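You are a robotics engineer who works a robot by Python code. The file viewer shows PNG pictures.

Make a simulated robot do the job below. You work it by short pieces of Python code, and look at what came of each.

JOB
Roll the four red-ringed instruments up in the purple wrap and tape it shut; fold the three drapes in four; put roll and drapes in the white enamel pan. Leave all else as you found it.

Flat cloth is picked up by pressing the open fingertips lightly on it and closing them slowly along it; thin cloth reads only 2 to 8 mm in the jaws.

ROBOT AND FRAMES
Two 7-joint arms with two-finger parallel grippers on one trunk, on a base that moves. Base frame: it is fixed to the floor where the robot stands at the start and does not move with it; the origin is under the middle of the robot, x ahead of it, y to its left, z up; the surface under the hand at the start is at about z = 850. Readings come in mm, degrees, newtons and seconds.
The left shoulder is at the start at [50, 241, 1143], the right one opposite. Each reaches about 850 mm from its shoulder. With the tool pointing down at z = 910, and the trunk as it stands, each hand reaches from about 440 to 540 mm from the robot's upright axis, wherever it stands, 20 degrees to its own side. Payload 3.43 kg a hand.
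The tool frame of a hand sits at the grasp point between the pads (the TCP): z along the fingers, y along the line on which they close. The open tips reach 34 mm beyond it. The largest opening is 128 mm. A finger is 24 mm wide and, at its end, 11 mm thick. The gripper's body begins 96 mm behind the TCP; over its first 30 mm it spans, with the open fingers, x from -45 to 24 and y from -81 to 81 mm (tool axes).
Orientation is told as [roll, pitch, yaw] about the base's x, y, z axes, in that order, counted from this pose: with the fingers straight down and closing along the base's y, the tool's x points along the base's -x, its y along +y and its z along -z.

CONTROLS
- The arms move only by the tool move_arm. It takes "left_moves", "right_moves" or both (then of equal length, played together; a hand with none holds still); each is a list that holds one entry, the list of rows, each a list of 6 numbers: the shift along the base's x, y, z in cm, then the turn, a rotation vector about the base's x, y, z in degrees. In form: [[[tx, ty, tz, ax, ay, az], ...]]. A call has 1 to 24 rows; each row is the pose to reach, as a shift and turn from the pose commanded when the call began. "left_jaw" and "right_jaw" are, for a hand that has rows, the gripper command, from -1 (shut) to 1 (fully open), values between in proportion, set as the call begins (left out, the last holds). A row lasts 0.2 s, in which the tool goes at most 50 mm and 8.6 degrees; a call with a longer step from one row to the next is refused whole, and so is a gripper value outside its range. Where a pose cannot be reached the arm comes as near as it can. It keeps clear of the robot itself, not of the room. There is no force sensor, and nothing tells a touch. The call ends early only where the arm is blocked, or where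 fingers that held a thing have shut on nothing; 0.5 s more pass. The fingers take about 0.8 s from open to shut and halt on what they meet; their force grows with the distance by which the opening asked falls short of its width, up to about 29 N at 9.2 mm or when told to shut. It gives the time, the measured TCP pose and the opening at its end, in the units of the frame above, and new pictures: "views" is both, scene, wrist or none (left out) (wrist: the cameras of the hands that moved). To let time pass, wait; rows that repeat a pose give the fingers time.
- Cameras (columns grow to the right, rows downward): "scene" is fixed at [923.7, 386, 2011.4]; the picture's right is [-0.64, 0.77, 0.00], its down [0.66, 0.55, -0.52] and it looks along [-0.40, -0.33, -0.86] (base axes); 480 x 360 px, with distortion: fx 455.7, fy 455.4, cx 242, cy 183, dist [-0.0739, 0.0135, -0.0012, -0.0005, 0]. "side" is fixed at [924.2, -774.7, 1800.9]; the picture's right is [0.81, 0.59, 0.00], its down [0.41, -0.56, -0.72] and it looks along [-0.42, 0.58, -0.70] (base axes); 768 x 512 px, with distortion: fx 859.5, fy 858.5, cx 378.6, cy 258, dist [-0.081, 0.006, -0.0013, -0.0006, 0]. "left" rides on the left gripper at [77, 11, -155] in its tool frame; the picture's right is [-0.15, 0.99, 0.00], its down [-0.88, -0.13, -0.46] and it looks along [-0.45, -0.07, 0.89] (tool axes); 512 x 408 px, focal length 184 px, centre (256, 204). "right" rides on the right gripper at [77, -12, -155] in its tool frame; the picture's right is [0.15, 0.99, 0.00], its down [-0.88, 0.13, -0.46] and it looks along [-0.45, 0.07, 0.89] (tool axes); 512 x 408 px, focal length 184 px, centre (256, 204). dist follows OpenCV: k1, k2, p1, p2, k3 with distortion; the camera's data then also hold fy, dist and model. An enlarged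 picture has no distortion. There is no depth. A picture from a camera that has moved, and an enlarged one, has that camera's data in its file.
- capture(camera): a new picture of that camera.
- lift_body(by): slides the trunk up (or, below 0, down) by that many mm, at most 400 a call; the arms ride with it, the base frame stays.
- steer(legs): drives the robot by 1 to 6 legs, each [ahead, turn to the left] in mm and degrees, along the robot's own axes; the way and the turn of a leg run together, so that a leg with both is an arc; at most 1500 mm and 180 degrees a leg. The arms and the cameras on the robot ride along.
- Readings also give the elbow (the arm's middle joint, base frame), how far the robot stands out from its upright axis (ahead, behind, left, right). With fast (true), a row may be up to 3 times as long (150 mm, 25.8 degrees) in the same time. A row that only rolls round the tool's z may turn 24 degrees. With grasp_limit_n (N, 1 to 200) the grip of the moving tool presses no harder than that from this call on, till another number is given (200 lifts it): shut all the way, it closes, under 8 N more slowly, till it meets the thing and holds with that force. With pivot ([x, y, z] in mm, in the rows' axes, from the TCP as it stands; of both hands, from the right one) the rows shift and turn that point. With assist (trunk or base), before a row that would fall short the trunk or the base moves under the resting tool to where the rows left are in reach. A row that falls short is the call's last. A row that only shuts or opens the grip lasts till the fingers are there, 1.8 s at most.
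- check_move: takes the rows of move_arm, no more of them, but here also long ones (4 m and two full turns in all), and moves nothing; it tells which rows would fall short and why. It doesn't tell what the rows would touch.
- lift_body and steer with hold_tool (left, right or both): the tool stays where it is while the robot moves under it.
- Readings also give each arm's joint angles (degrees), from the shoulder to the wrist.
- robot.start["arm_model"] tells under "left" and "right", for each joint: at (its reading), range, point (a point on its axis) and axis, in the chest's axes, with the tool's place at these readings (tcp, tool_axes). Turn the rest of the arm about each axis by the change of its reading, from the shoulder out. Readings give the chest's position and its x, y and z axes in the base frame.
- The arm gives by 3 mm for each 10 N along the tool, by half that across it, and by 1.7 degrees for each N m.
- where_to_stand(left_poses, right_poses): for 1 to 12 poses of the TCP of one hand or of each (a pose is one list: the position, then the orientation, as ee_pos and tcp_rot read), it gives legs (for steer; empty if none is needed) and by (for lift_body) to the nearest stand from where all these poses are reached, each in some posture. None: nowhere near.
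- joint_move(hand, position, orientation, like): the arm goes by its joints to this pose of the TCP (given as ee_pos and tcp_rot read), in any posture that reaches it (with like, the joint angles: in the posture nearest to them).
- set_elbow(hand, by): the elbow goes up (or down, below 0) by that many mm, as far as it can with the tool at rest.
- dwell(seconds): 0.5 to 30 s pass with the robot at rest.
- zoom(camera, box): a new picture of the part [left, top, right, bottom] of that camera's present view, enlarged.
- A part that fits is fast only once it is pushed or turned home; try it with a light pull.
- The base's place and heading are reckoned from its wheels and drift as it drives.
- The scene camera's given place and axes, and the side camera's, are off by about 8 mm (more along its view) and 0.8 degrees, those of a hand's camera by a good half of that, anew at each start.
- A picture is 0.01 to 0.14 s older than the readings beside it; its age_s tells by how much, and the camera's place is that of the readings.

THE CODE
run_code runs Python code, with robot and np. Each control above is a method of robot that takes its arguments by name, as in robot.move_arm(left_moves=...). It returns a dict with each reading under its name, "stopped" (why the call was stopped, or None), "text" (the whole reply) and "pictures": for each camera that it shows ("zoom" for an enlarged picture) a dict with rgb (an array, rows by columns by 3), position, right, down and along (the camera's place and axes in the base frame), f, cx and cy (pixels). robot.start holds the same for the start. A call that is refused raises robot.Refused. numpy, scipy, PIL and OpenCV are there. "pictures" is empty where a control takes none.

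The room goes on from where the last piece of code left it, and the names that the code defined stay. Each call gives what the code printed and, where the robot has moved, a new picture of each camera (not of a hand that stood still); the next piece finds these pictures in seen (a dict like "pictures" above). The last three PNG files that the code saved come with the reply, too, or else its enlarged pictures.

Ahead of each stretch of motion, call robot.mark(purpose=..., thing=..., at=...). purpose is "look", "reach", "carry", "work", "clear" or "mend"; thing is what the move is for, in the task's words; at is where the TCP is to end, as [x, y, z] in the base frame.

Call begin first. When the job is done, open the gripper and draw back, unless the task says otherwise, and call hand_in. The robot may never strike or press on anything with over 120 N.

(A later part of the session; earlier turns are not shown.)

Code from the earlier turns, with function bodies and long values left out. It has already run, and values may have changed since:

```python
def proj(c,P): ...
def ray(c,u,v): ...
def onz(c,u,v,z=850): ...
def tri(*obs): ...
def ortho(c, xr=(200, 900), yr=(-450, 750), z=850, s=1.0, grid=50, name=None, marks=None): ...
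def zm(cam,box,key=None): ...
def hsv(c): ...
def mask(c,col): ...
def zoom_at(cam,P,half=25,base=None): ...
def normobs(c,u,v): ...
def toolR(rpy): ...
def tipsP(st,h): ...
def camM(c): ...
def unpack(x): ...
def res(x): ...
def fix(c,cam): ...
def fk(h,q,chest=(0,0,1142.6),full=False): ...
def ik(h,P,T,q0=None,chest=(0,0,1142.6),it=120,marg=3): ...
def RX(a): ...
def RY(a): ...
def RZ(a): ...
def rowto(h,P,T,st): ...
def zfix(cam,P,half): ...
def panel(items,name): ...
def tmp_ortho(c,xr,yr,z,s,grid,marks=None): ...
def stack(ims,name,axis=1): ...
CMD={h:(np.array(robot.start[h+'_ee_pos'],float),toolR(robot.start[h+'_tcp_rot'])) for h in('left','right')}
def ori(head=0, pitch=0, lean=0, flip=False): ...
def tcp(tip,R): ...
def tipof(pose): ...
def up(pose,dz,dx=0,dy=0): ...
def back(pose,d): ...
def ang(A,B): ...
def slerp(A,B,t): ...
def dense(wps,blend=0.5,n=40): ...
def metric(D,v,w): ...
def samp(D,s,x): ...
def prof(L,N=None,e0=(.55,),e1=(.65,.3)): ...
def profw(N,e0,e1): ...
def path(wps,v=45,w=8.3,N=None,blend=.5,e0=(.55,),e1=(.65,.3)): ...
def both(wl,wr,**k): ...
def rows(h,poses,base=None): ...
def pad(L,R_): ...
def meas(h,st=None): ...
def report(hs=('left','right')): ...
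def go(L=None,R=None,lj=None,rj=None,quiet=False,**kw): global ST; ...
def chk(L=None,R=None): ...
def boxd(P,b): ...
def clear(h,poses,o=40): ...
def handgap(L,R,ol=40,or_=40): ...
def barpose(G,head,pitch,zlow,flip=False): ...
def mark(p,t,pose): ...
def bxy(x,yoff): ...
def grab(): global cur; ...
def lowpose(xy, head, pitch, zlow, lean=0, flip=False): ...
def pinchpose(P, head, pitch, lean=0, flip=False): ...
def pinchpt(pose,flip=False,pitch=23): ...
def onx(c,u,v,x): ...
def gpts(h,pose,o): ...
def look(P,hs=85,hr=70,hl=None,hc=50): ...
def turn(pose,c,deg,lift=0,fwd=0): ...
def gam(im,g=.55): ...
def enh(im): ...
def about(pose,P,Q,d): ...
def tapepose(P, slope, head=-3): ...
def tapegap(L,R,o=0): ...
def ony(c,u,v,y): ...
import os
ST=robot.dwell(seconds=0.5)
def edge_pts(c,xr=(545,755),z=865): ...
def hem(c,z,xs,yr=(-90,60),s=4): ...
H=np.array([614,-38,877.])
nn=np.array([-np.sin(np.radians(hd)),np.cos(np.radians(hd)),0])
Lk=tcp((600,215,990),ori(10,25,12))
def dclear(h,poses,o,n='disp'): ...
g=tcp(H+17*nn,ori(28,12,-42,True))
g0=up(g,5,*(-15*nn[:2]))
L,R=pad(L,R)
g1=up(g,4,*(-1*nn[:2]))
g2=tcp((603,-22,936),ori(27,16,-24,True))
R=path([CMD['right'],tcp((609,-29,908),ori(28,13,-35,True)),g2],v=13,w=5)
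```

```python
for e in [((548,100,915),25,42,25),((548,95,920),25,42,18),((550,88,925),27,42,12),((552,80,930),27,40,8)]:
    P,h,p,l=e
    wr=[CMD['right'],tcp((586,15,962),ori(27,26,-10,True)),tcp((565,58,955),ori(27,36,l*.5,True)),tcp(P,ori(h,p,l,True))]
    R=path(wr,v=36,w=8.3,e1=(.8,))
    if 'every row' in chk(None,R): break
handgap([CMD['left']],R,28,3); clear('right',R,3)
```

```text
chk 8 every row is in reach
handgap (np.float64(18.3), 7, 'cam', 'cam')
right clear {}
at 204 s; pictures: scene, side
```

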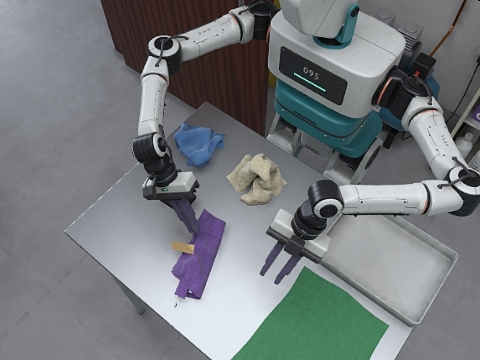

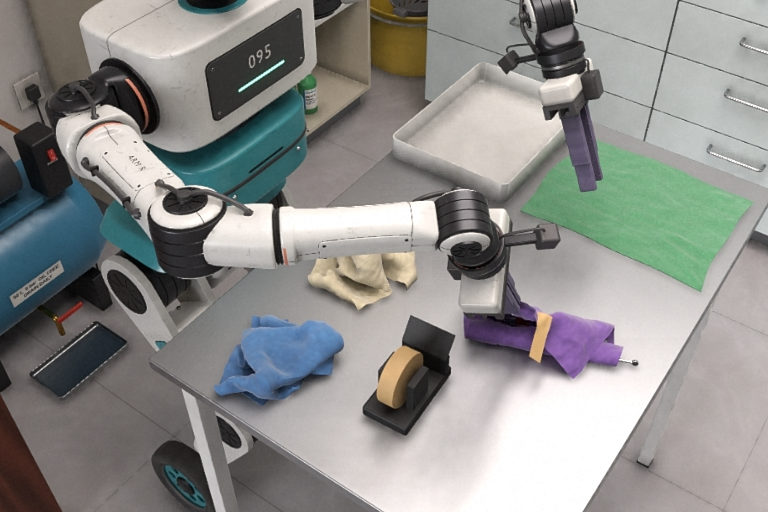

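```python
Lk=tcp((625,262,990),ori(10,25,15))
L=path([CMD['left'],Lk],N=5)
L,R=pad(L,R); handgap(L,R,28,3)
if 'every row' in chk(L,R):
    mark('mend','purple wrap: lay the long flap open',R[-1])
    go(L,R)
    grab(); look((620,45,880),100,100,80,62)
```

```text
handgap (np.float64(72.7), 7, 'cam', 'cam')
chk 8 every row is in reach
t 205.9 rows 8 chest z 1142.8
  left tip [624.9 261.5 989.9] err [-0.2 -0.6 -0.2] 0.3 open 27.8 q [104, 51, -95, 89, -91, 69, -128]
  right tip [547.2  99.9 914.9] err [-0.8 -0.2 -0.1] 0.1 open 1.5 q [112, -12, -118, 91, -118, 70, 80]
at 207 s; pictures: scene, right, left, side, a.png, b.png
```

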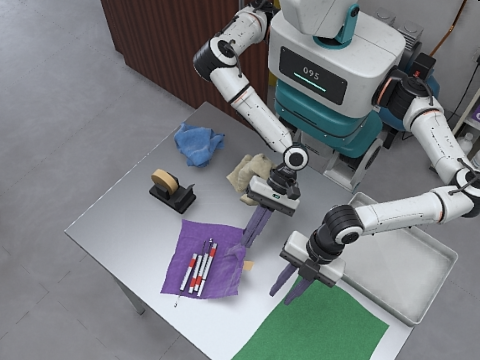

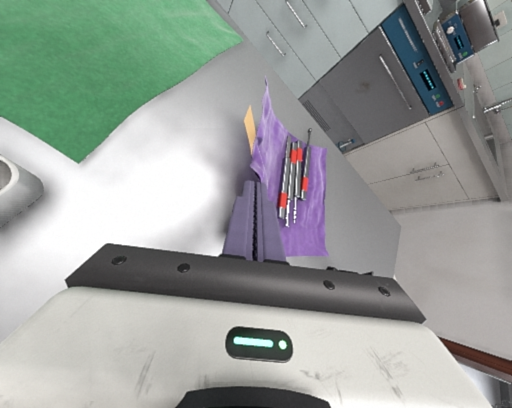

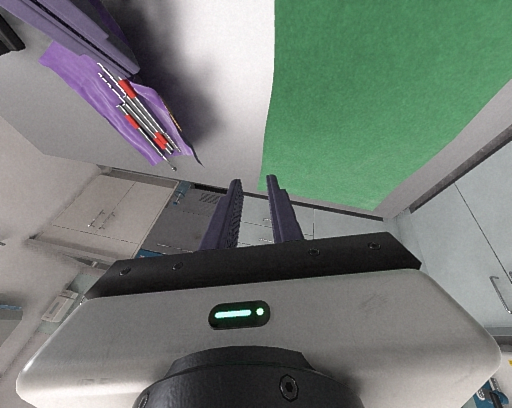

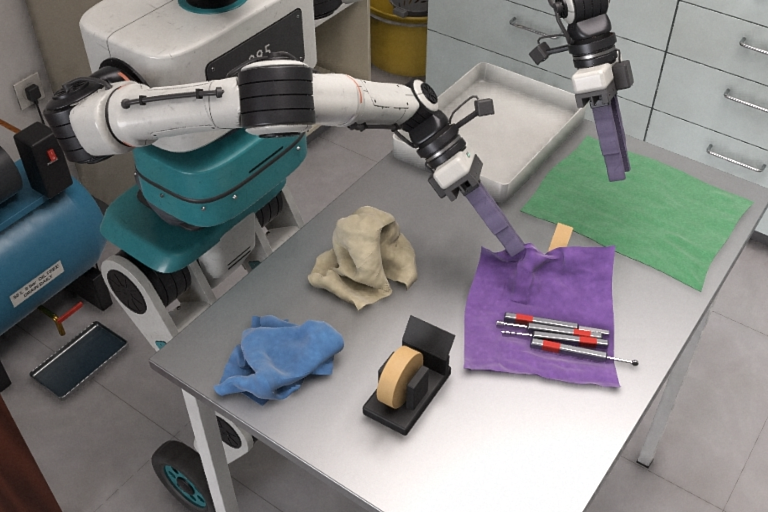

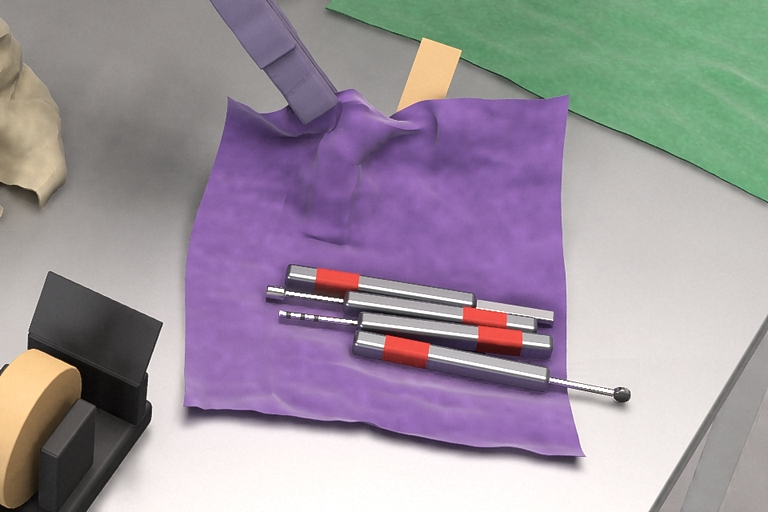

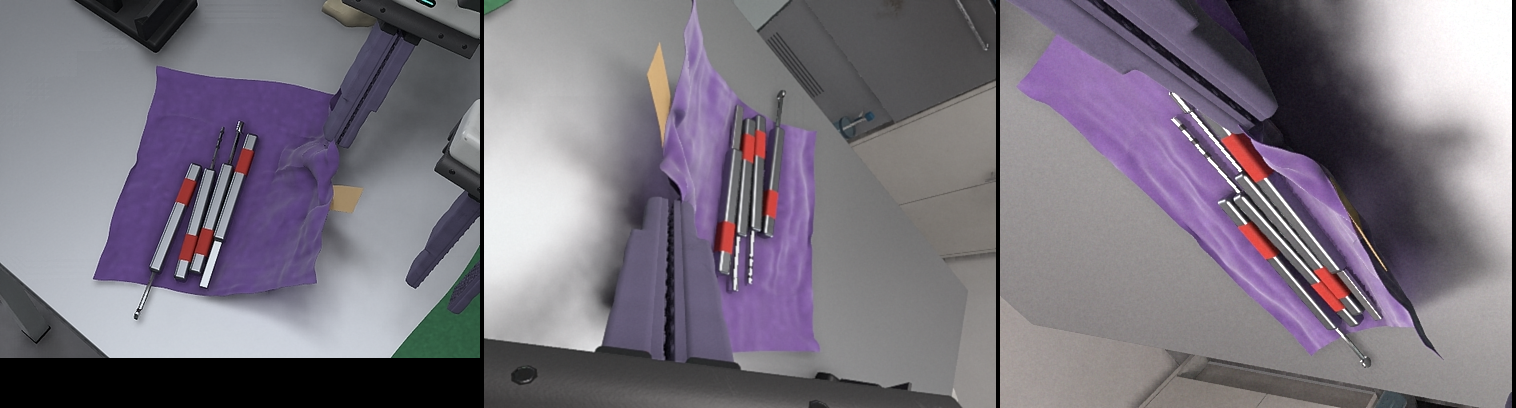

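```python
cs=zfix('side',(660,30,858),75); cc=zfix('scene',(660,30,858),50)
A=tmp_ortho(cc,(540,790),(-50,110),858,3.6,10); B=tmp_ortho(cs,(540,790),(-50,110),858,3.6,10)
stack([A,B],'a.png')
cs2=zfix('side',(620,40,858),110); cc2=zfix('scene',(620,40,858),72)
A=tmp_ortho(cc2,(470,790),(-120,200),852,2,20); B=tmp_ortho(cs2,(470,790),(-120,200),852,2,20)
stack([A,B],'b.png'); os.remove('/tmp/_t.png')
```

```text
at 207 s; pictures: a.png, b.png
```

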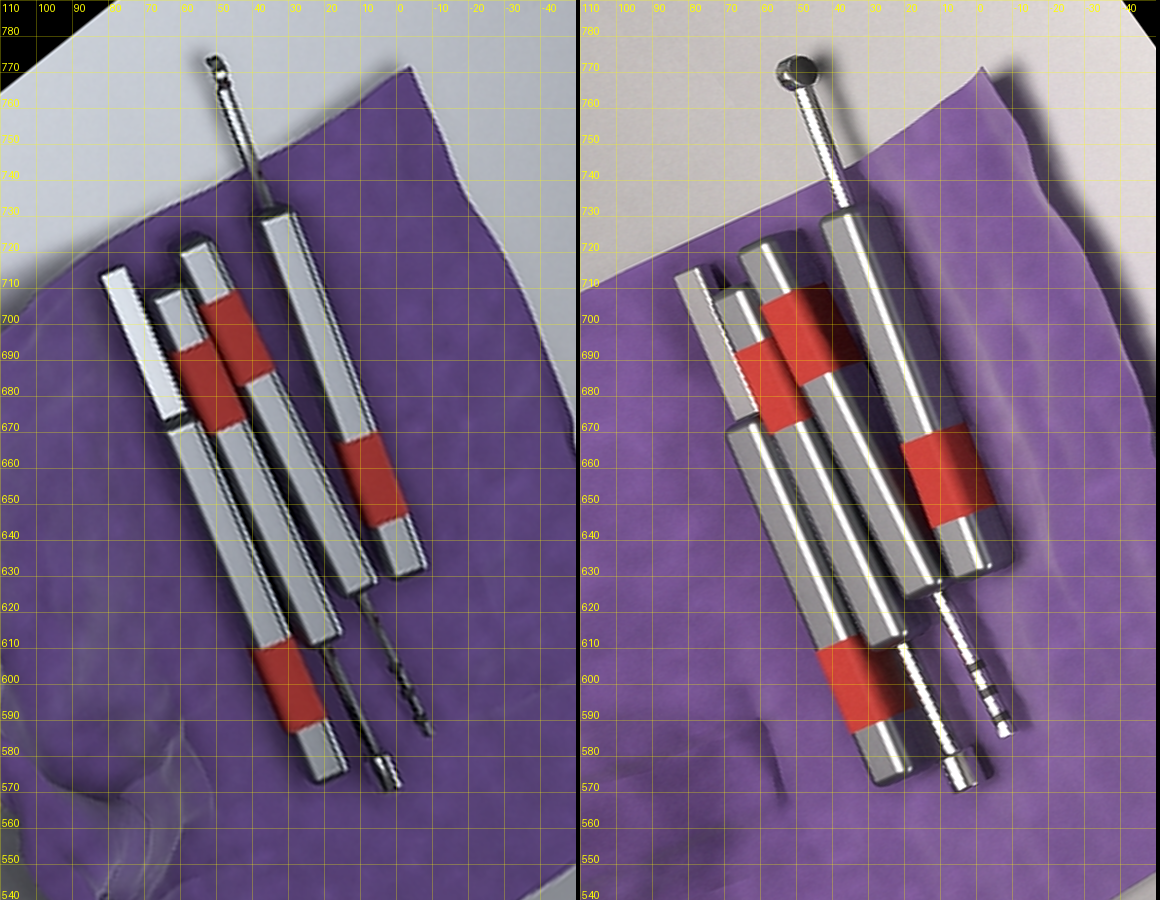

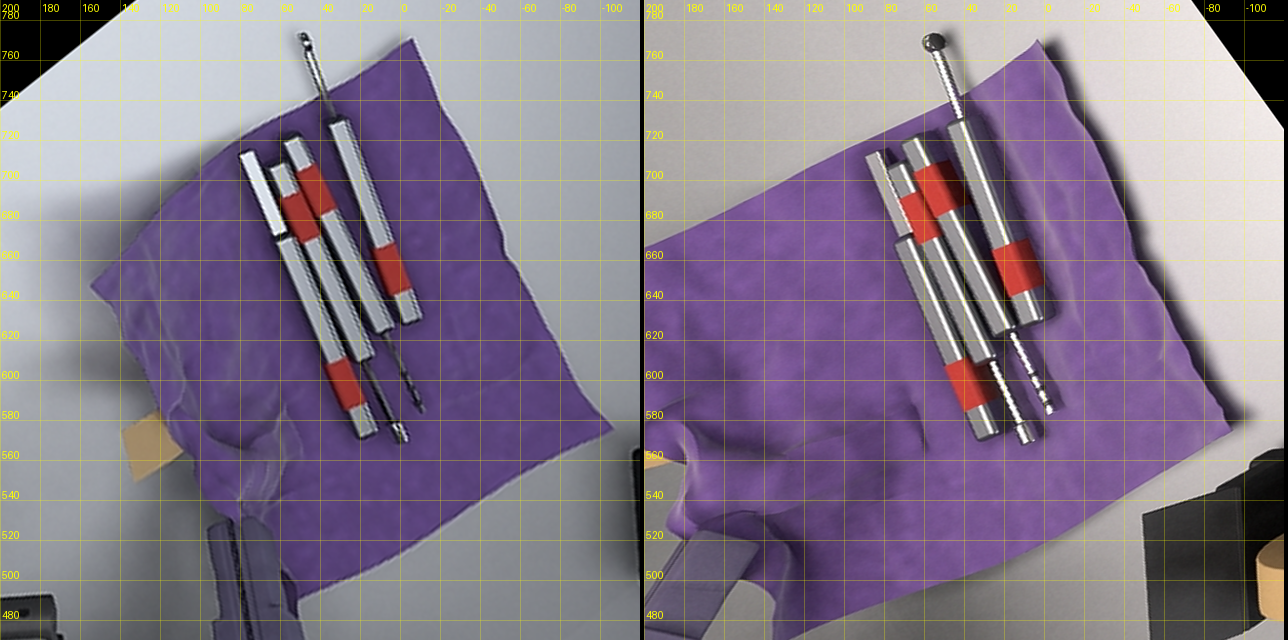

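```python
R0_=CMD['right']
gC=lowpose((741.8,38.6),20,37,853.0,0,True)
Ra=up(back(R0_,32),8,4,-4)
R=path([R0_,Ra,tcp((610,75,950),ori(23,40,10,True)),up(gC,55,-25,-6),up(gC,18,-3,-1),gC],v=36,w=7,e1=(.6,.3,.12))
clear('right',R,16); handgap([CMD['left']],R,28,16)
if 'every row' in chk(None,R):
    mark('clear','purple wrap: let the long flap drop open',Ra)
    go(rj=15)
    mark('mend','red-ringed instrument C: take it by its shaft',gC)
    go(None,R)
    grab(); look((745,40,860),42,55,None,28)
    cs2=zfix('side',(620,40,858),110); cc2=zfix('scene',(620,40,858),72)
    A=tmp_ortho(cc2,(440,790),(-120,230),853,1.9,20); B=tmp_ortho(cs2,(440,790),(-120,230),853,1.9,20)
    stack([A,B],'d.png'); os.remove('/tmp/_t.png')
```

```text
right clear {'fing-table': (2.7, 10)}
handgap (np.float64(70.2), 2, 'body', 'cam')
chk 11 every row is in reach
t 207.7 rows 1 chest z 1142.8
  right tip [548.3  99.3 915.7] err [ 0.3 -0.8  0.7] 0.2 open 14.4 q [112, -12, -118, 91, -118, 70, 80]
t 210.6 rows 11 chest z 1143.2
  right tip [749.4  40.6 860.3] err [ 0.  -0.7  0. ] 0.1 open 14.4 q [88, -6, -107, 34, -94, 45, 28]
at 211 s; pictures: scene, right, side, a.png, b.png, d.png
```

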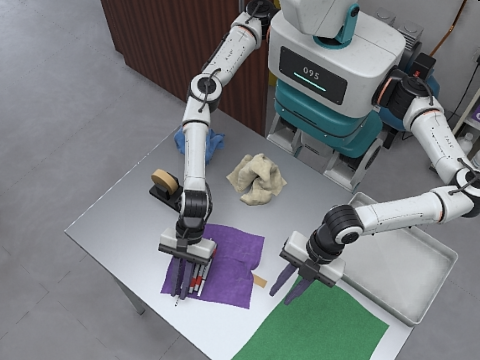

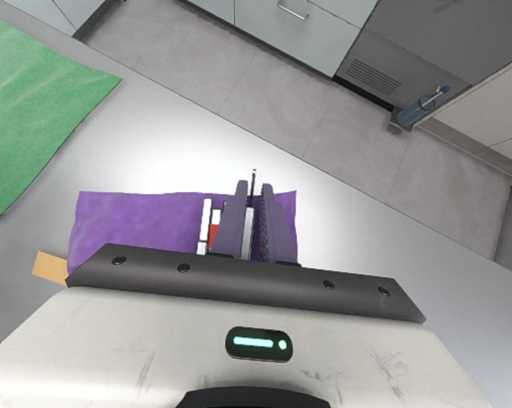

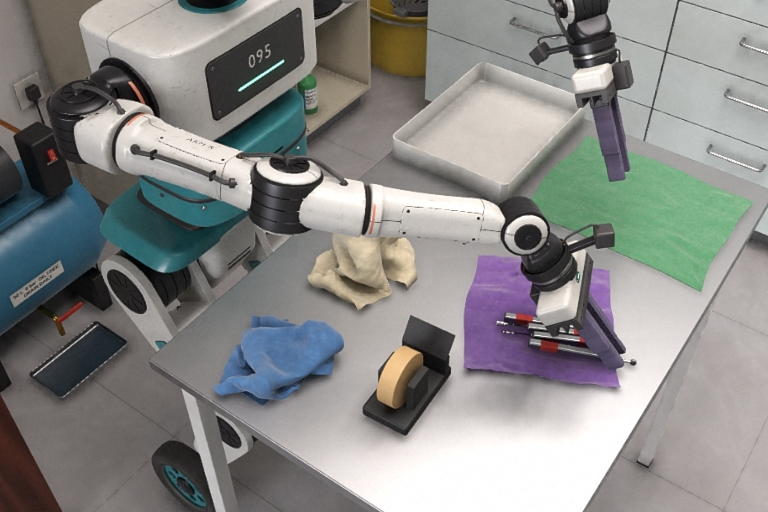

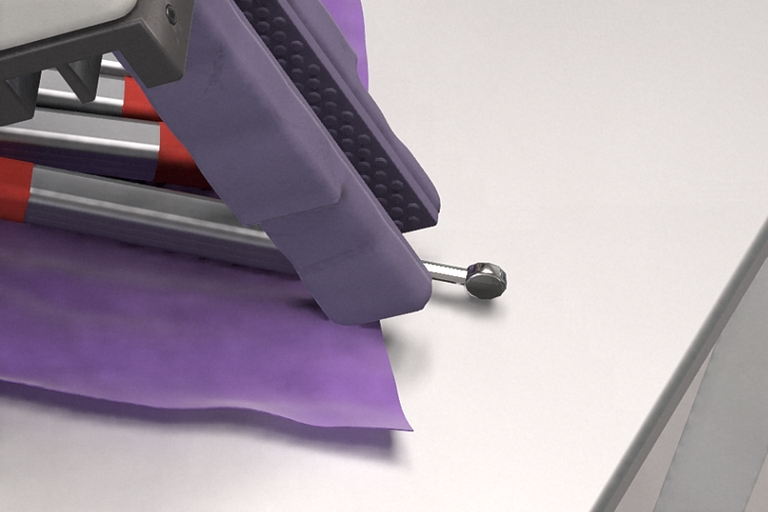

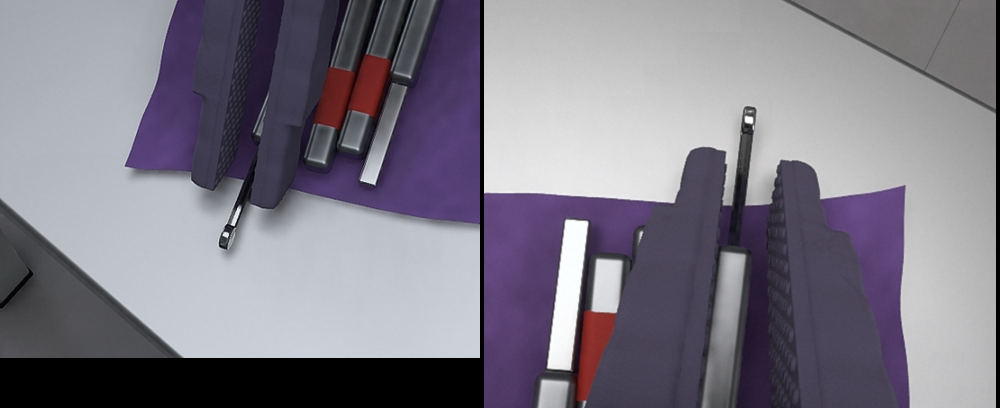

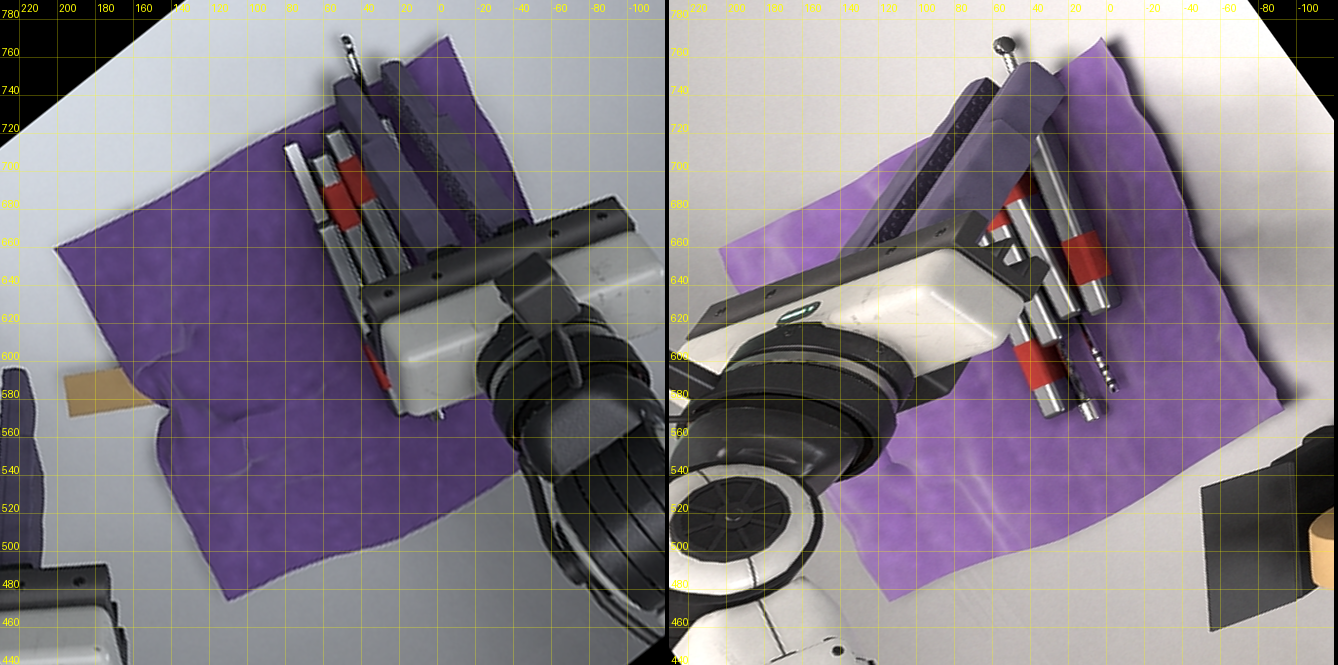

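```python
pC=lowpose((678.2,80.0),22.7,37,860.9,0,True)
R=path([gC,up(gC,24),up(pC,18),pC],v=18,e1=(.6,.3,.12))
if 'every row' in chk(None,R):
    handgap([CMD['left']],R,28,5)
    go(rj=0,grasp_limit_n=26)
    if 1.5<ST['right_opening']<6:
        mark('mend','red-ringed instrument C: lay it beside the others',pC)
        go(None,R)
    grab(); look((640,55,862),60,75,None,40)
```

```text
chk 9 every row is in reach
handgap (np.float64(103.9), 6, 'fing', 'body')
t 212.0 rows 1 chest z 1143.2
  right tip [749.4  40.5 860.5] err [ 0.  -0.8  0.2] 0.2 open 2.2 q [88, -6, -107, 34, -94, 45, 28]
t 214.1 rows 9 chest z 1143.2
  right tip [685.9  82.7 868.8] err [ 0.3 -0.5  0.6] 0.2 open 2.2 q [95, -2, -113, 57, -100, 45, 49]
at 214 s; pictures: scene, right, side, a.png, b.png
```

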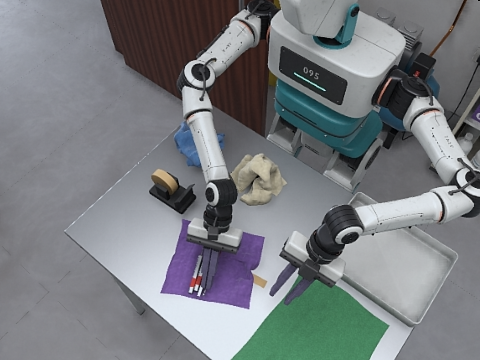

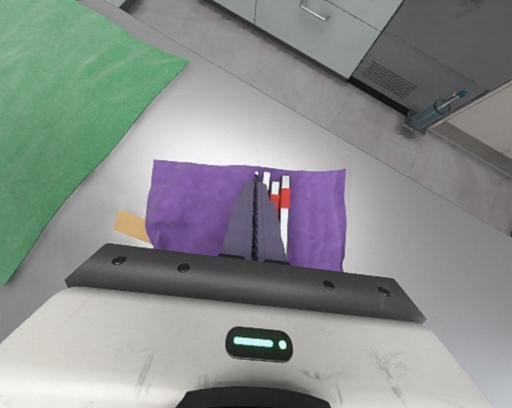

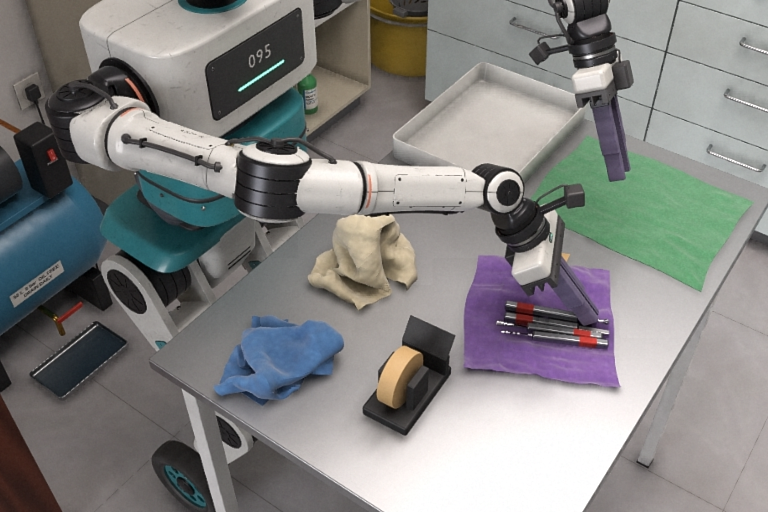

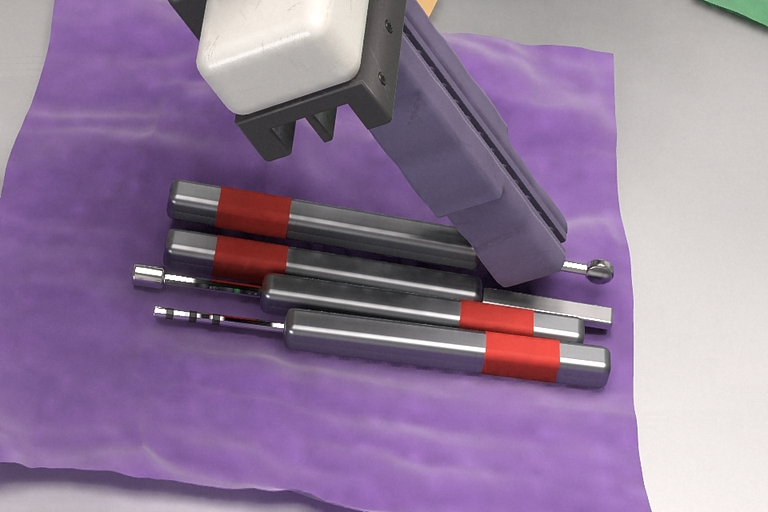

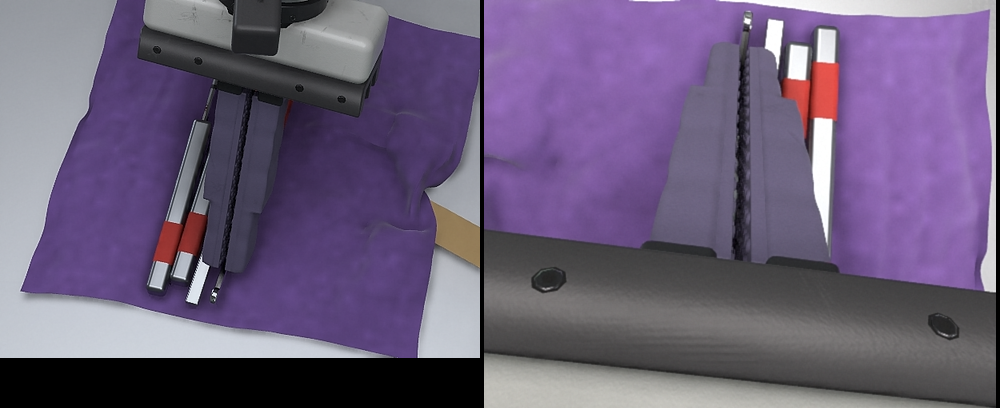

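```python
for PQ in (10,14,18,22):
    gQ=barpose((645,43.0),23.5,PQ,853.2,True); pQ=barpose((629,45.8),27,PQ,853.4,True)
    if 'every row' in chk(None,[up(gQ,30),gQ,pQ]): break
print(PQ)
go(rj=9)
R=path([pC,up(pC,22,-2,0),up(gQ,32)],v=26,w=7)
mark('mend','red-ringed instruments: grip the row of four',gQ)
if 'every row' in chk(None,R):
    go(None,R[:2]); go(None,R[2:],rj=66)
    grab()
    cs=zfix('side',(645,40,858),65); cc=zfix('scene',(645,40,858),44); cr=zfix('right',(645,40,858),90)
    A=tmp_ortho(cc,(540,760),(-30,110),858,3.6,10); B=tmp_ortho(cs,(540,760),(-30,110),858,3.6,10); C_=tmp_ortho(cr,(540,760),(-30,110),858,3.6,10)
    stack([A,B,C_],'a.png'); os.remove('/tmp/_t.png')
```

```text
chk 3 right hand would fall short: row 1, 2 (row 1: the arm is stretched; short by 5.0 mm and 3.0 degrees; another posture of the arm reaches the last pose; with assist the robot looks for a place from which the rows are in reach)
chk 3 every row is in reach
14
t 214.9 rows 1 chest z 1143.2
  right tip [685.6  82.8 868.5] err [ 0.  -0.3  0.3] 0.2 open 8.9 q [95, -2, -113, 57, -101, 45, 49]
chk 6 every row is in reach
t 215.9 rows 2 chest z 1143.2
  right tip [675.7  74.8 889. ] err [-0.8 -0.  -0.3] 0.3 open 8.9 q [97, -2, -110, 55, -93, 52, 41]
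t 217.2 rows 4 chest z 1143.2
  right tip [650.1  44.8 887.9] err [-0.4 -0.7 -0.2] 0.2 open 65.5 q [94, -11, -104, 30, -79, 73, 18]
at 217 s; pictures: scene, right, side, a.png
```

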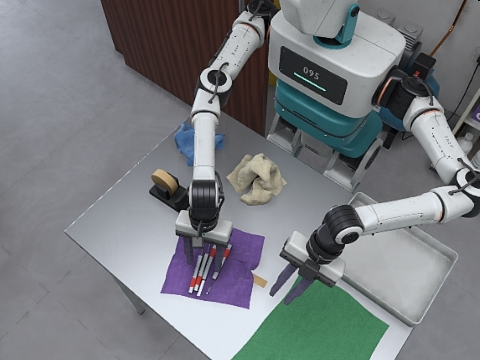

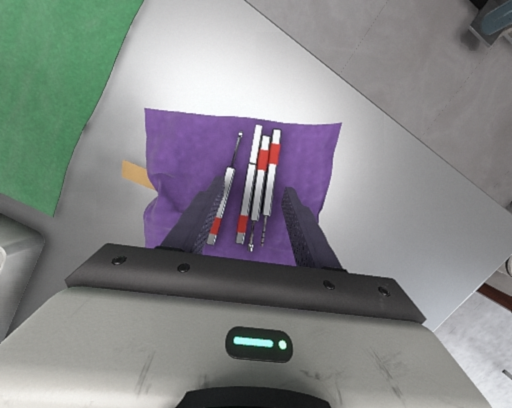

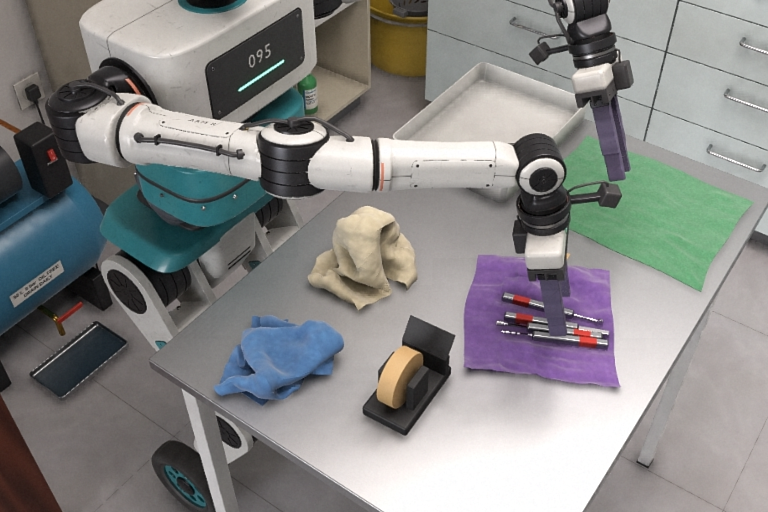

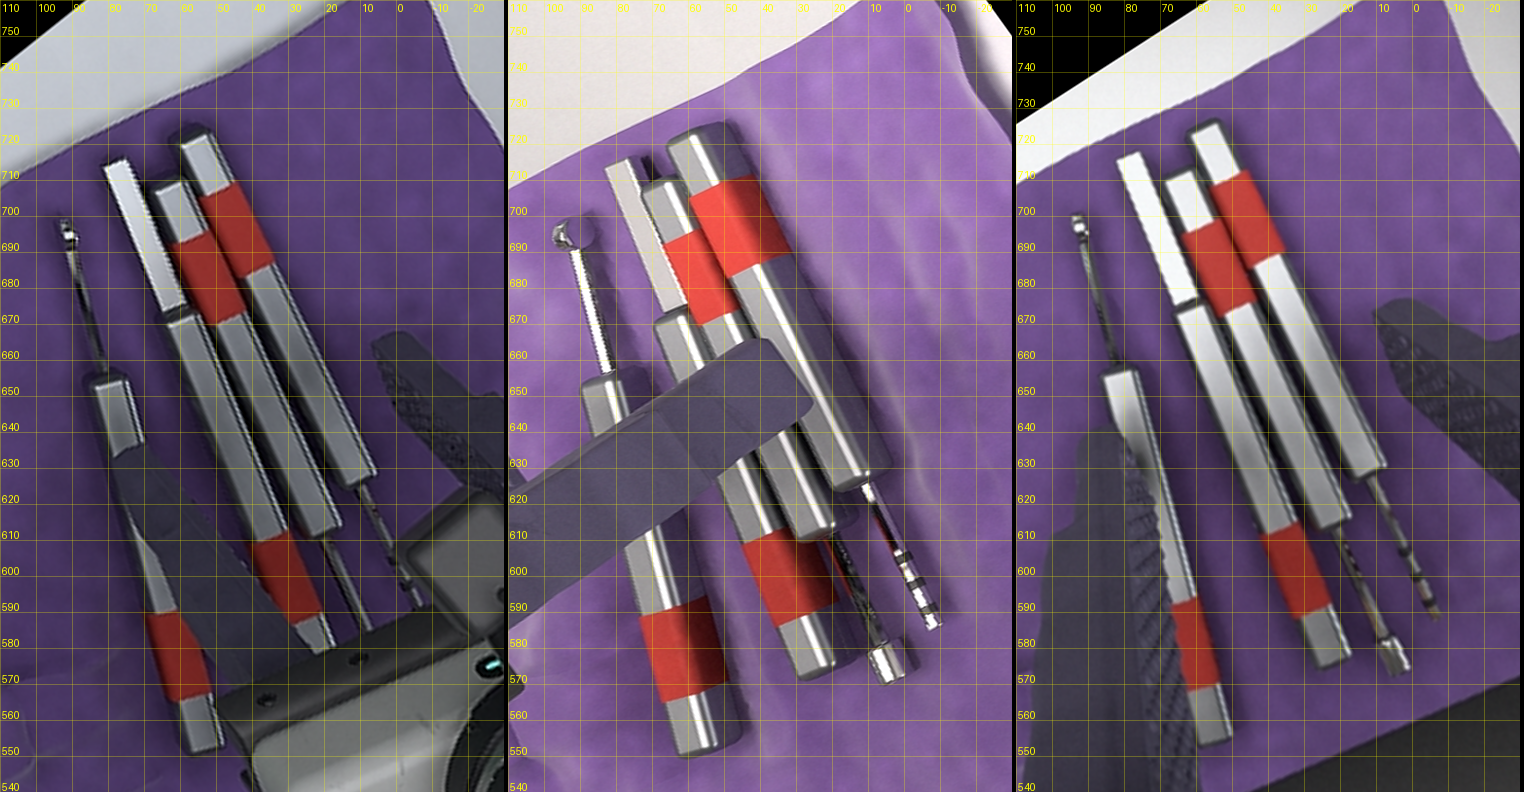

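```python
for PC in (16,20,24,28):
    gC=barpose((606.9,69.4),13.4,PC,857.3,True); pC=barpose((621.9,56.2),22.7,PC,865.0,True)
    R1=path([CMD['right'],up(gC,26),gC],v=22,w=6); R2=path([gC,up(gC,15),up(pC,8),pC],v=14,w=4)
    if 'every row' in chk(None,R1+R2): break
print(PC)
mark('mend','red-ringed instrument C: take it by the handle',gC)
go(None,R1[:-2],rj=21); go(None,R1[-2:])
go(rj=0,grasp_limit_n=16)
if 10<ST['right_opening']<13:
    mark('mend','red-ringed instrument C: lay it beside D',pC)
    go(None,R2); go(rj=17)
grab(); look((630,50,862),60,75,None,40)
```

```text
chk 11 every row is in reach
16
t 218.6 rows 3 chest z 1143.2
  right tip [613.6  70.2 879.1] err [ 0.2 -0.1 -0.1] 0.1 open 20.7 q [98, -8, -107, 48, -83, 70, 44]
t 219.2 rows 2 chest z 1143.2
  right tip [612.7  70.9 861.4] err [-0.   0.2  0.8] 0.2 open 20.7 q [96, -8, -108, 48, -84, 68, 44]
t 220.5 rows 1 chest z 1143.2
  right tip [612.9  70.8 860.4] err [ 0.1  0.1 -0.2] 0.3 open 11.1 q [96, -8, -108, 49, -84, 68, 44]
t 222.2 rows 6 chest z 1143.2
  right tip [627.9  58.  868.8] err [ 0.4 -0.4  0.5] 0.3 open 11.1 q [95, -6, -106, 46, -83, 68, 30]
t 222.9 rows 1 chest z 1143.2
  right tip [627.9  58.  868.7] err [ 0.4 -0.4  0.4] 0.3 open 17.0 q [95, -6, -106, 46, -83, 68, 30]
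at 223 s; pictures: scene, right, side, a.png, b.png
```

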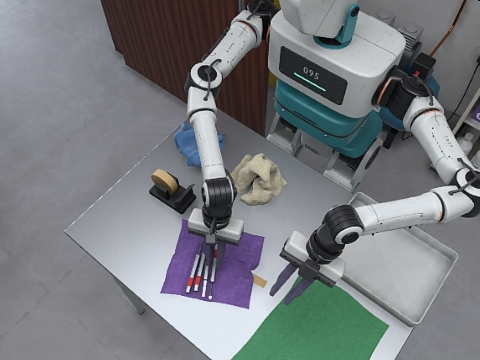

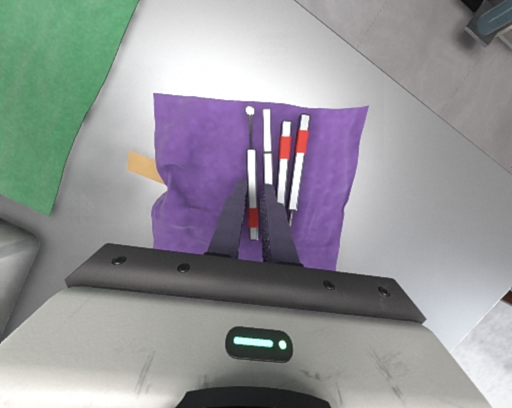

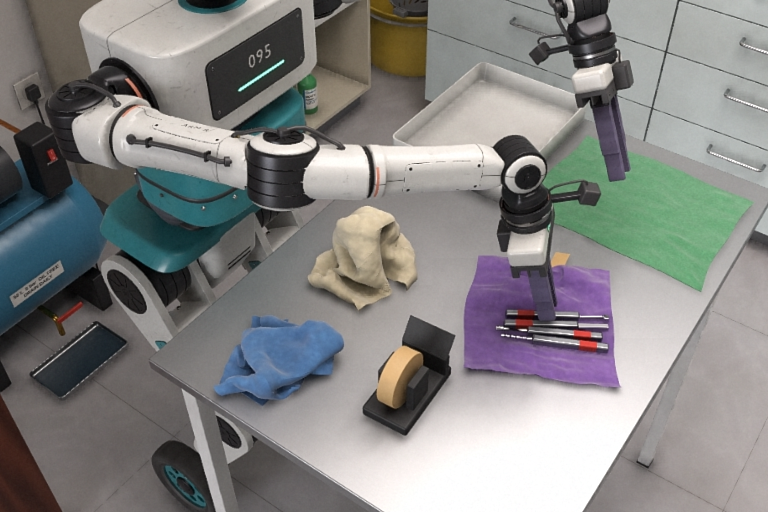

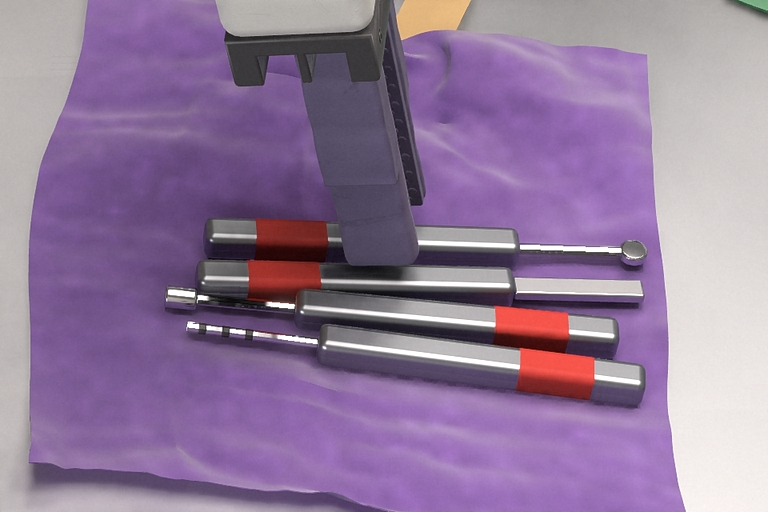

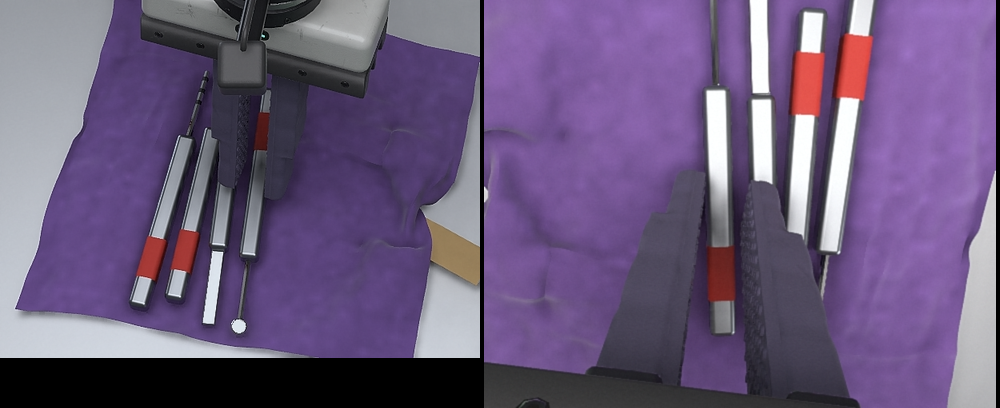

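```python
cs=zfix('side',(645,40,858),65); cc=zfix('scene',(645,40,858),44)
A=tmp_ortho(cc,(540,760),(-30,120),858,3.6,10); B=tmp_ortho(cs,(540,760),(-30,120),858,3.6,10)
stack([A,B],'a.png'); os.remove('/tmp/_t.png')
```

```text
at 223 s; pictures: a.png
```

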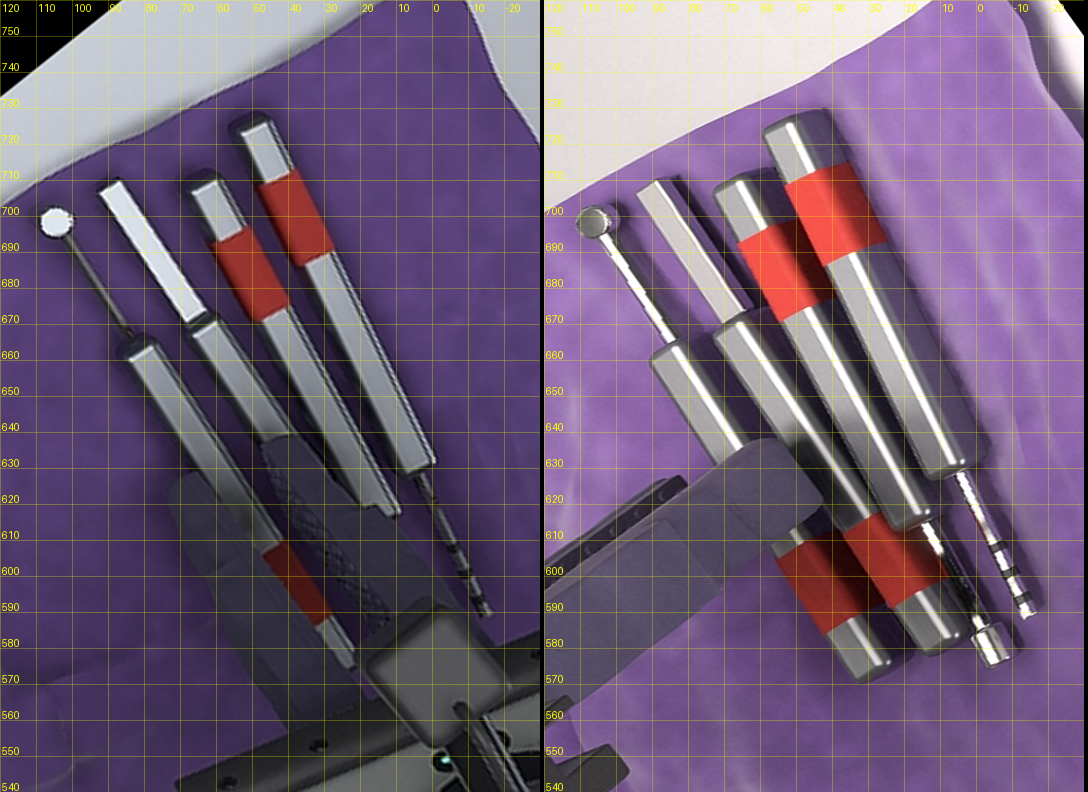

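```python
gQ=barpose((646,41.8),27.5,14,853.4,True); pQ=barpose((629,45.8),27,14,853.7,True)
Ra=[up(pC,8),up(pC,16,1,-1)]
R=path([Ra[-1],up(gQ,26),gQ],v=14,w=4)
if 'every row' in chk(None,Ra+R):
    mark('mend','red-ringed instruments: grip the row of four',gQ)
    go(None,Ra[:1],quiet=True); go(None,Ra[1:]+R,rj=78)
    go(rj=0,grasp_limit_n=14)
    if ST['right_opening']>55: ST=robot.dwell(seconds=0.5); report(['right'])
    grab(); look((640,42,860),60,85,None,40)
```

```text
chk 8 every row is in reach
t 225.5 rows 7 chest z 1143.2
  right tip [651.1  43.7 856.5] err [-0.2 -0.8  0.2] 0.1 open 77.7 q [91, -11, -104, 29, -80, 70, 13]
t 230.6 rows 1 chest z 1143.2
  right tip [651.6  44.7 856.5] err [0.3 0.2 0.2] 0.1 open 47.0 q [91, -12, -104, 28, -80, 71, 12]
at 235 s; pictures: scene, right, side, a.png, b.png
```

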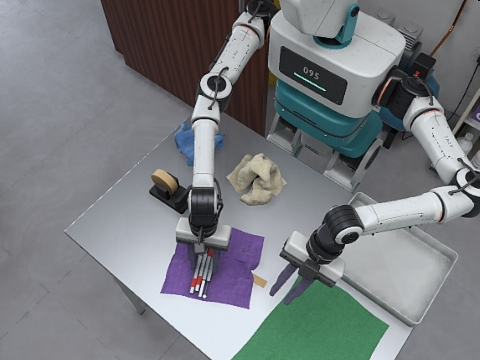

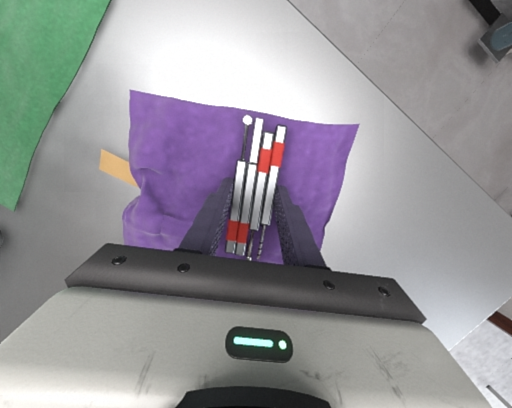

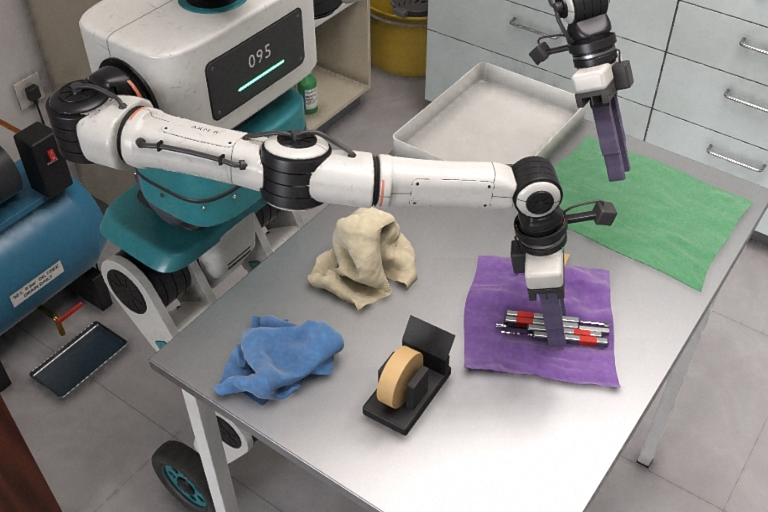

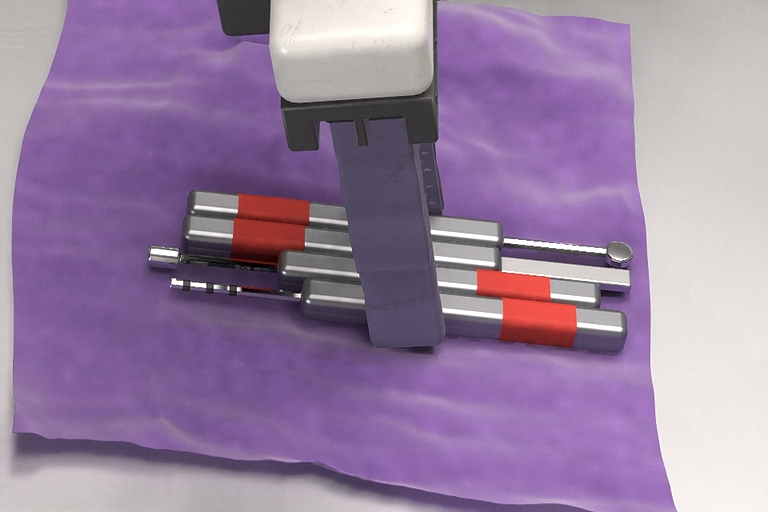

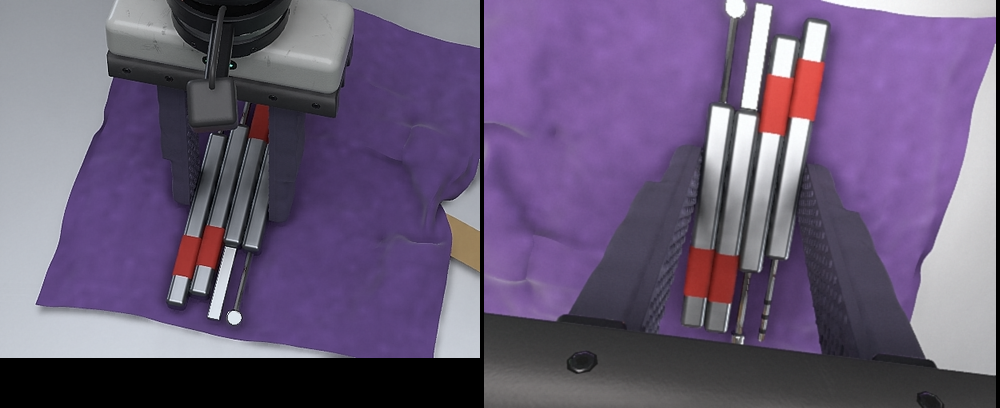

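```python
R=path([gQ,up(gQ,6),up(pQ,6),pQ],v=10,w=4,e0=(.5,),e1=(.5,))
mark('mend','red-ringed instruments: centre them on the wrap',pQ)
go(None,R); go(rj=55)
grab(); look((630,45,860),60,85,None,40)
cs2=zfix('side',(670,-40,856),62); cc2=zfix('scene',(670,-40,856),42)
A=tmp_ortho(cc2,(560,790),(-120,20),852,3.6,10); B=tmp_ortho(cs2,(560,790),(-120,20),852,3.6,10)
stack([A,B],'d.png'); os.remove('/tmp/_t.png')
```

```text
t 237.0 rows 4 chest z 1143.2
  right tip [635.   48.5 856.5] err [ 0.6  0.  -0.1] 0.1 open 47.0 q [93, -8, -105, 40, -82, 69, 20]
t 238.1 rows 1 chest z 1143.2
  right tip [634.1  47.9 856.5] err [-0.3 -0.6 -0.1] 0.1 open 55.1 q [93, -7, -105, 40, -82, 69, 20]
at 238 s; pictures: scene, right, side, a.png, b.png, d.png
```

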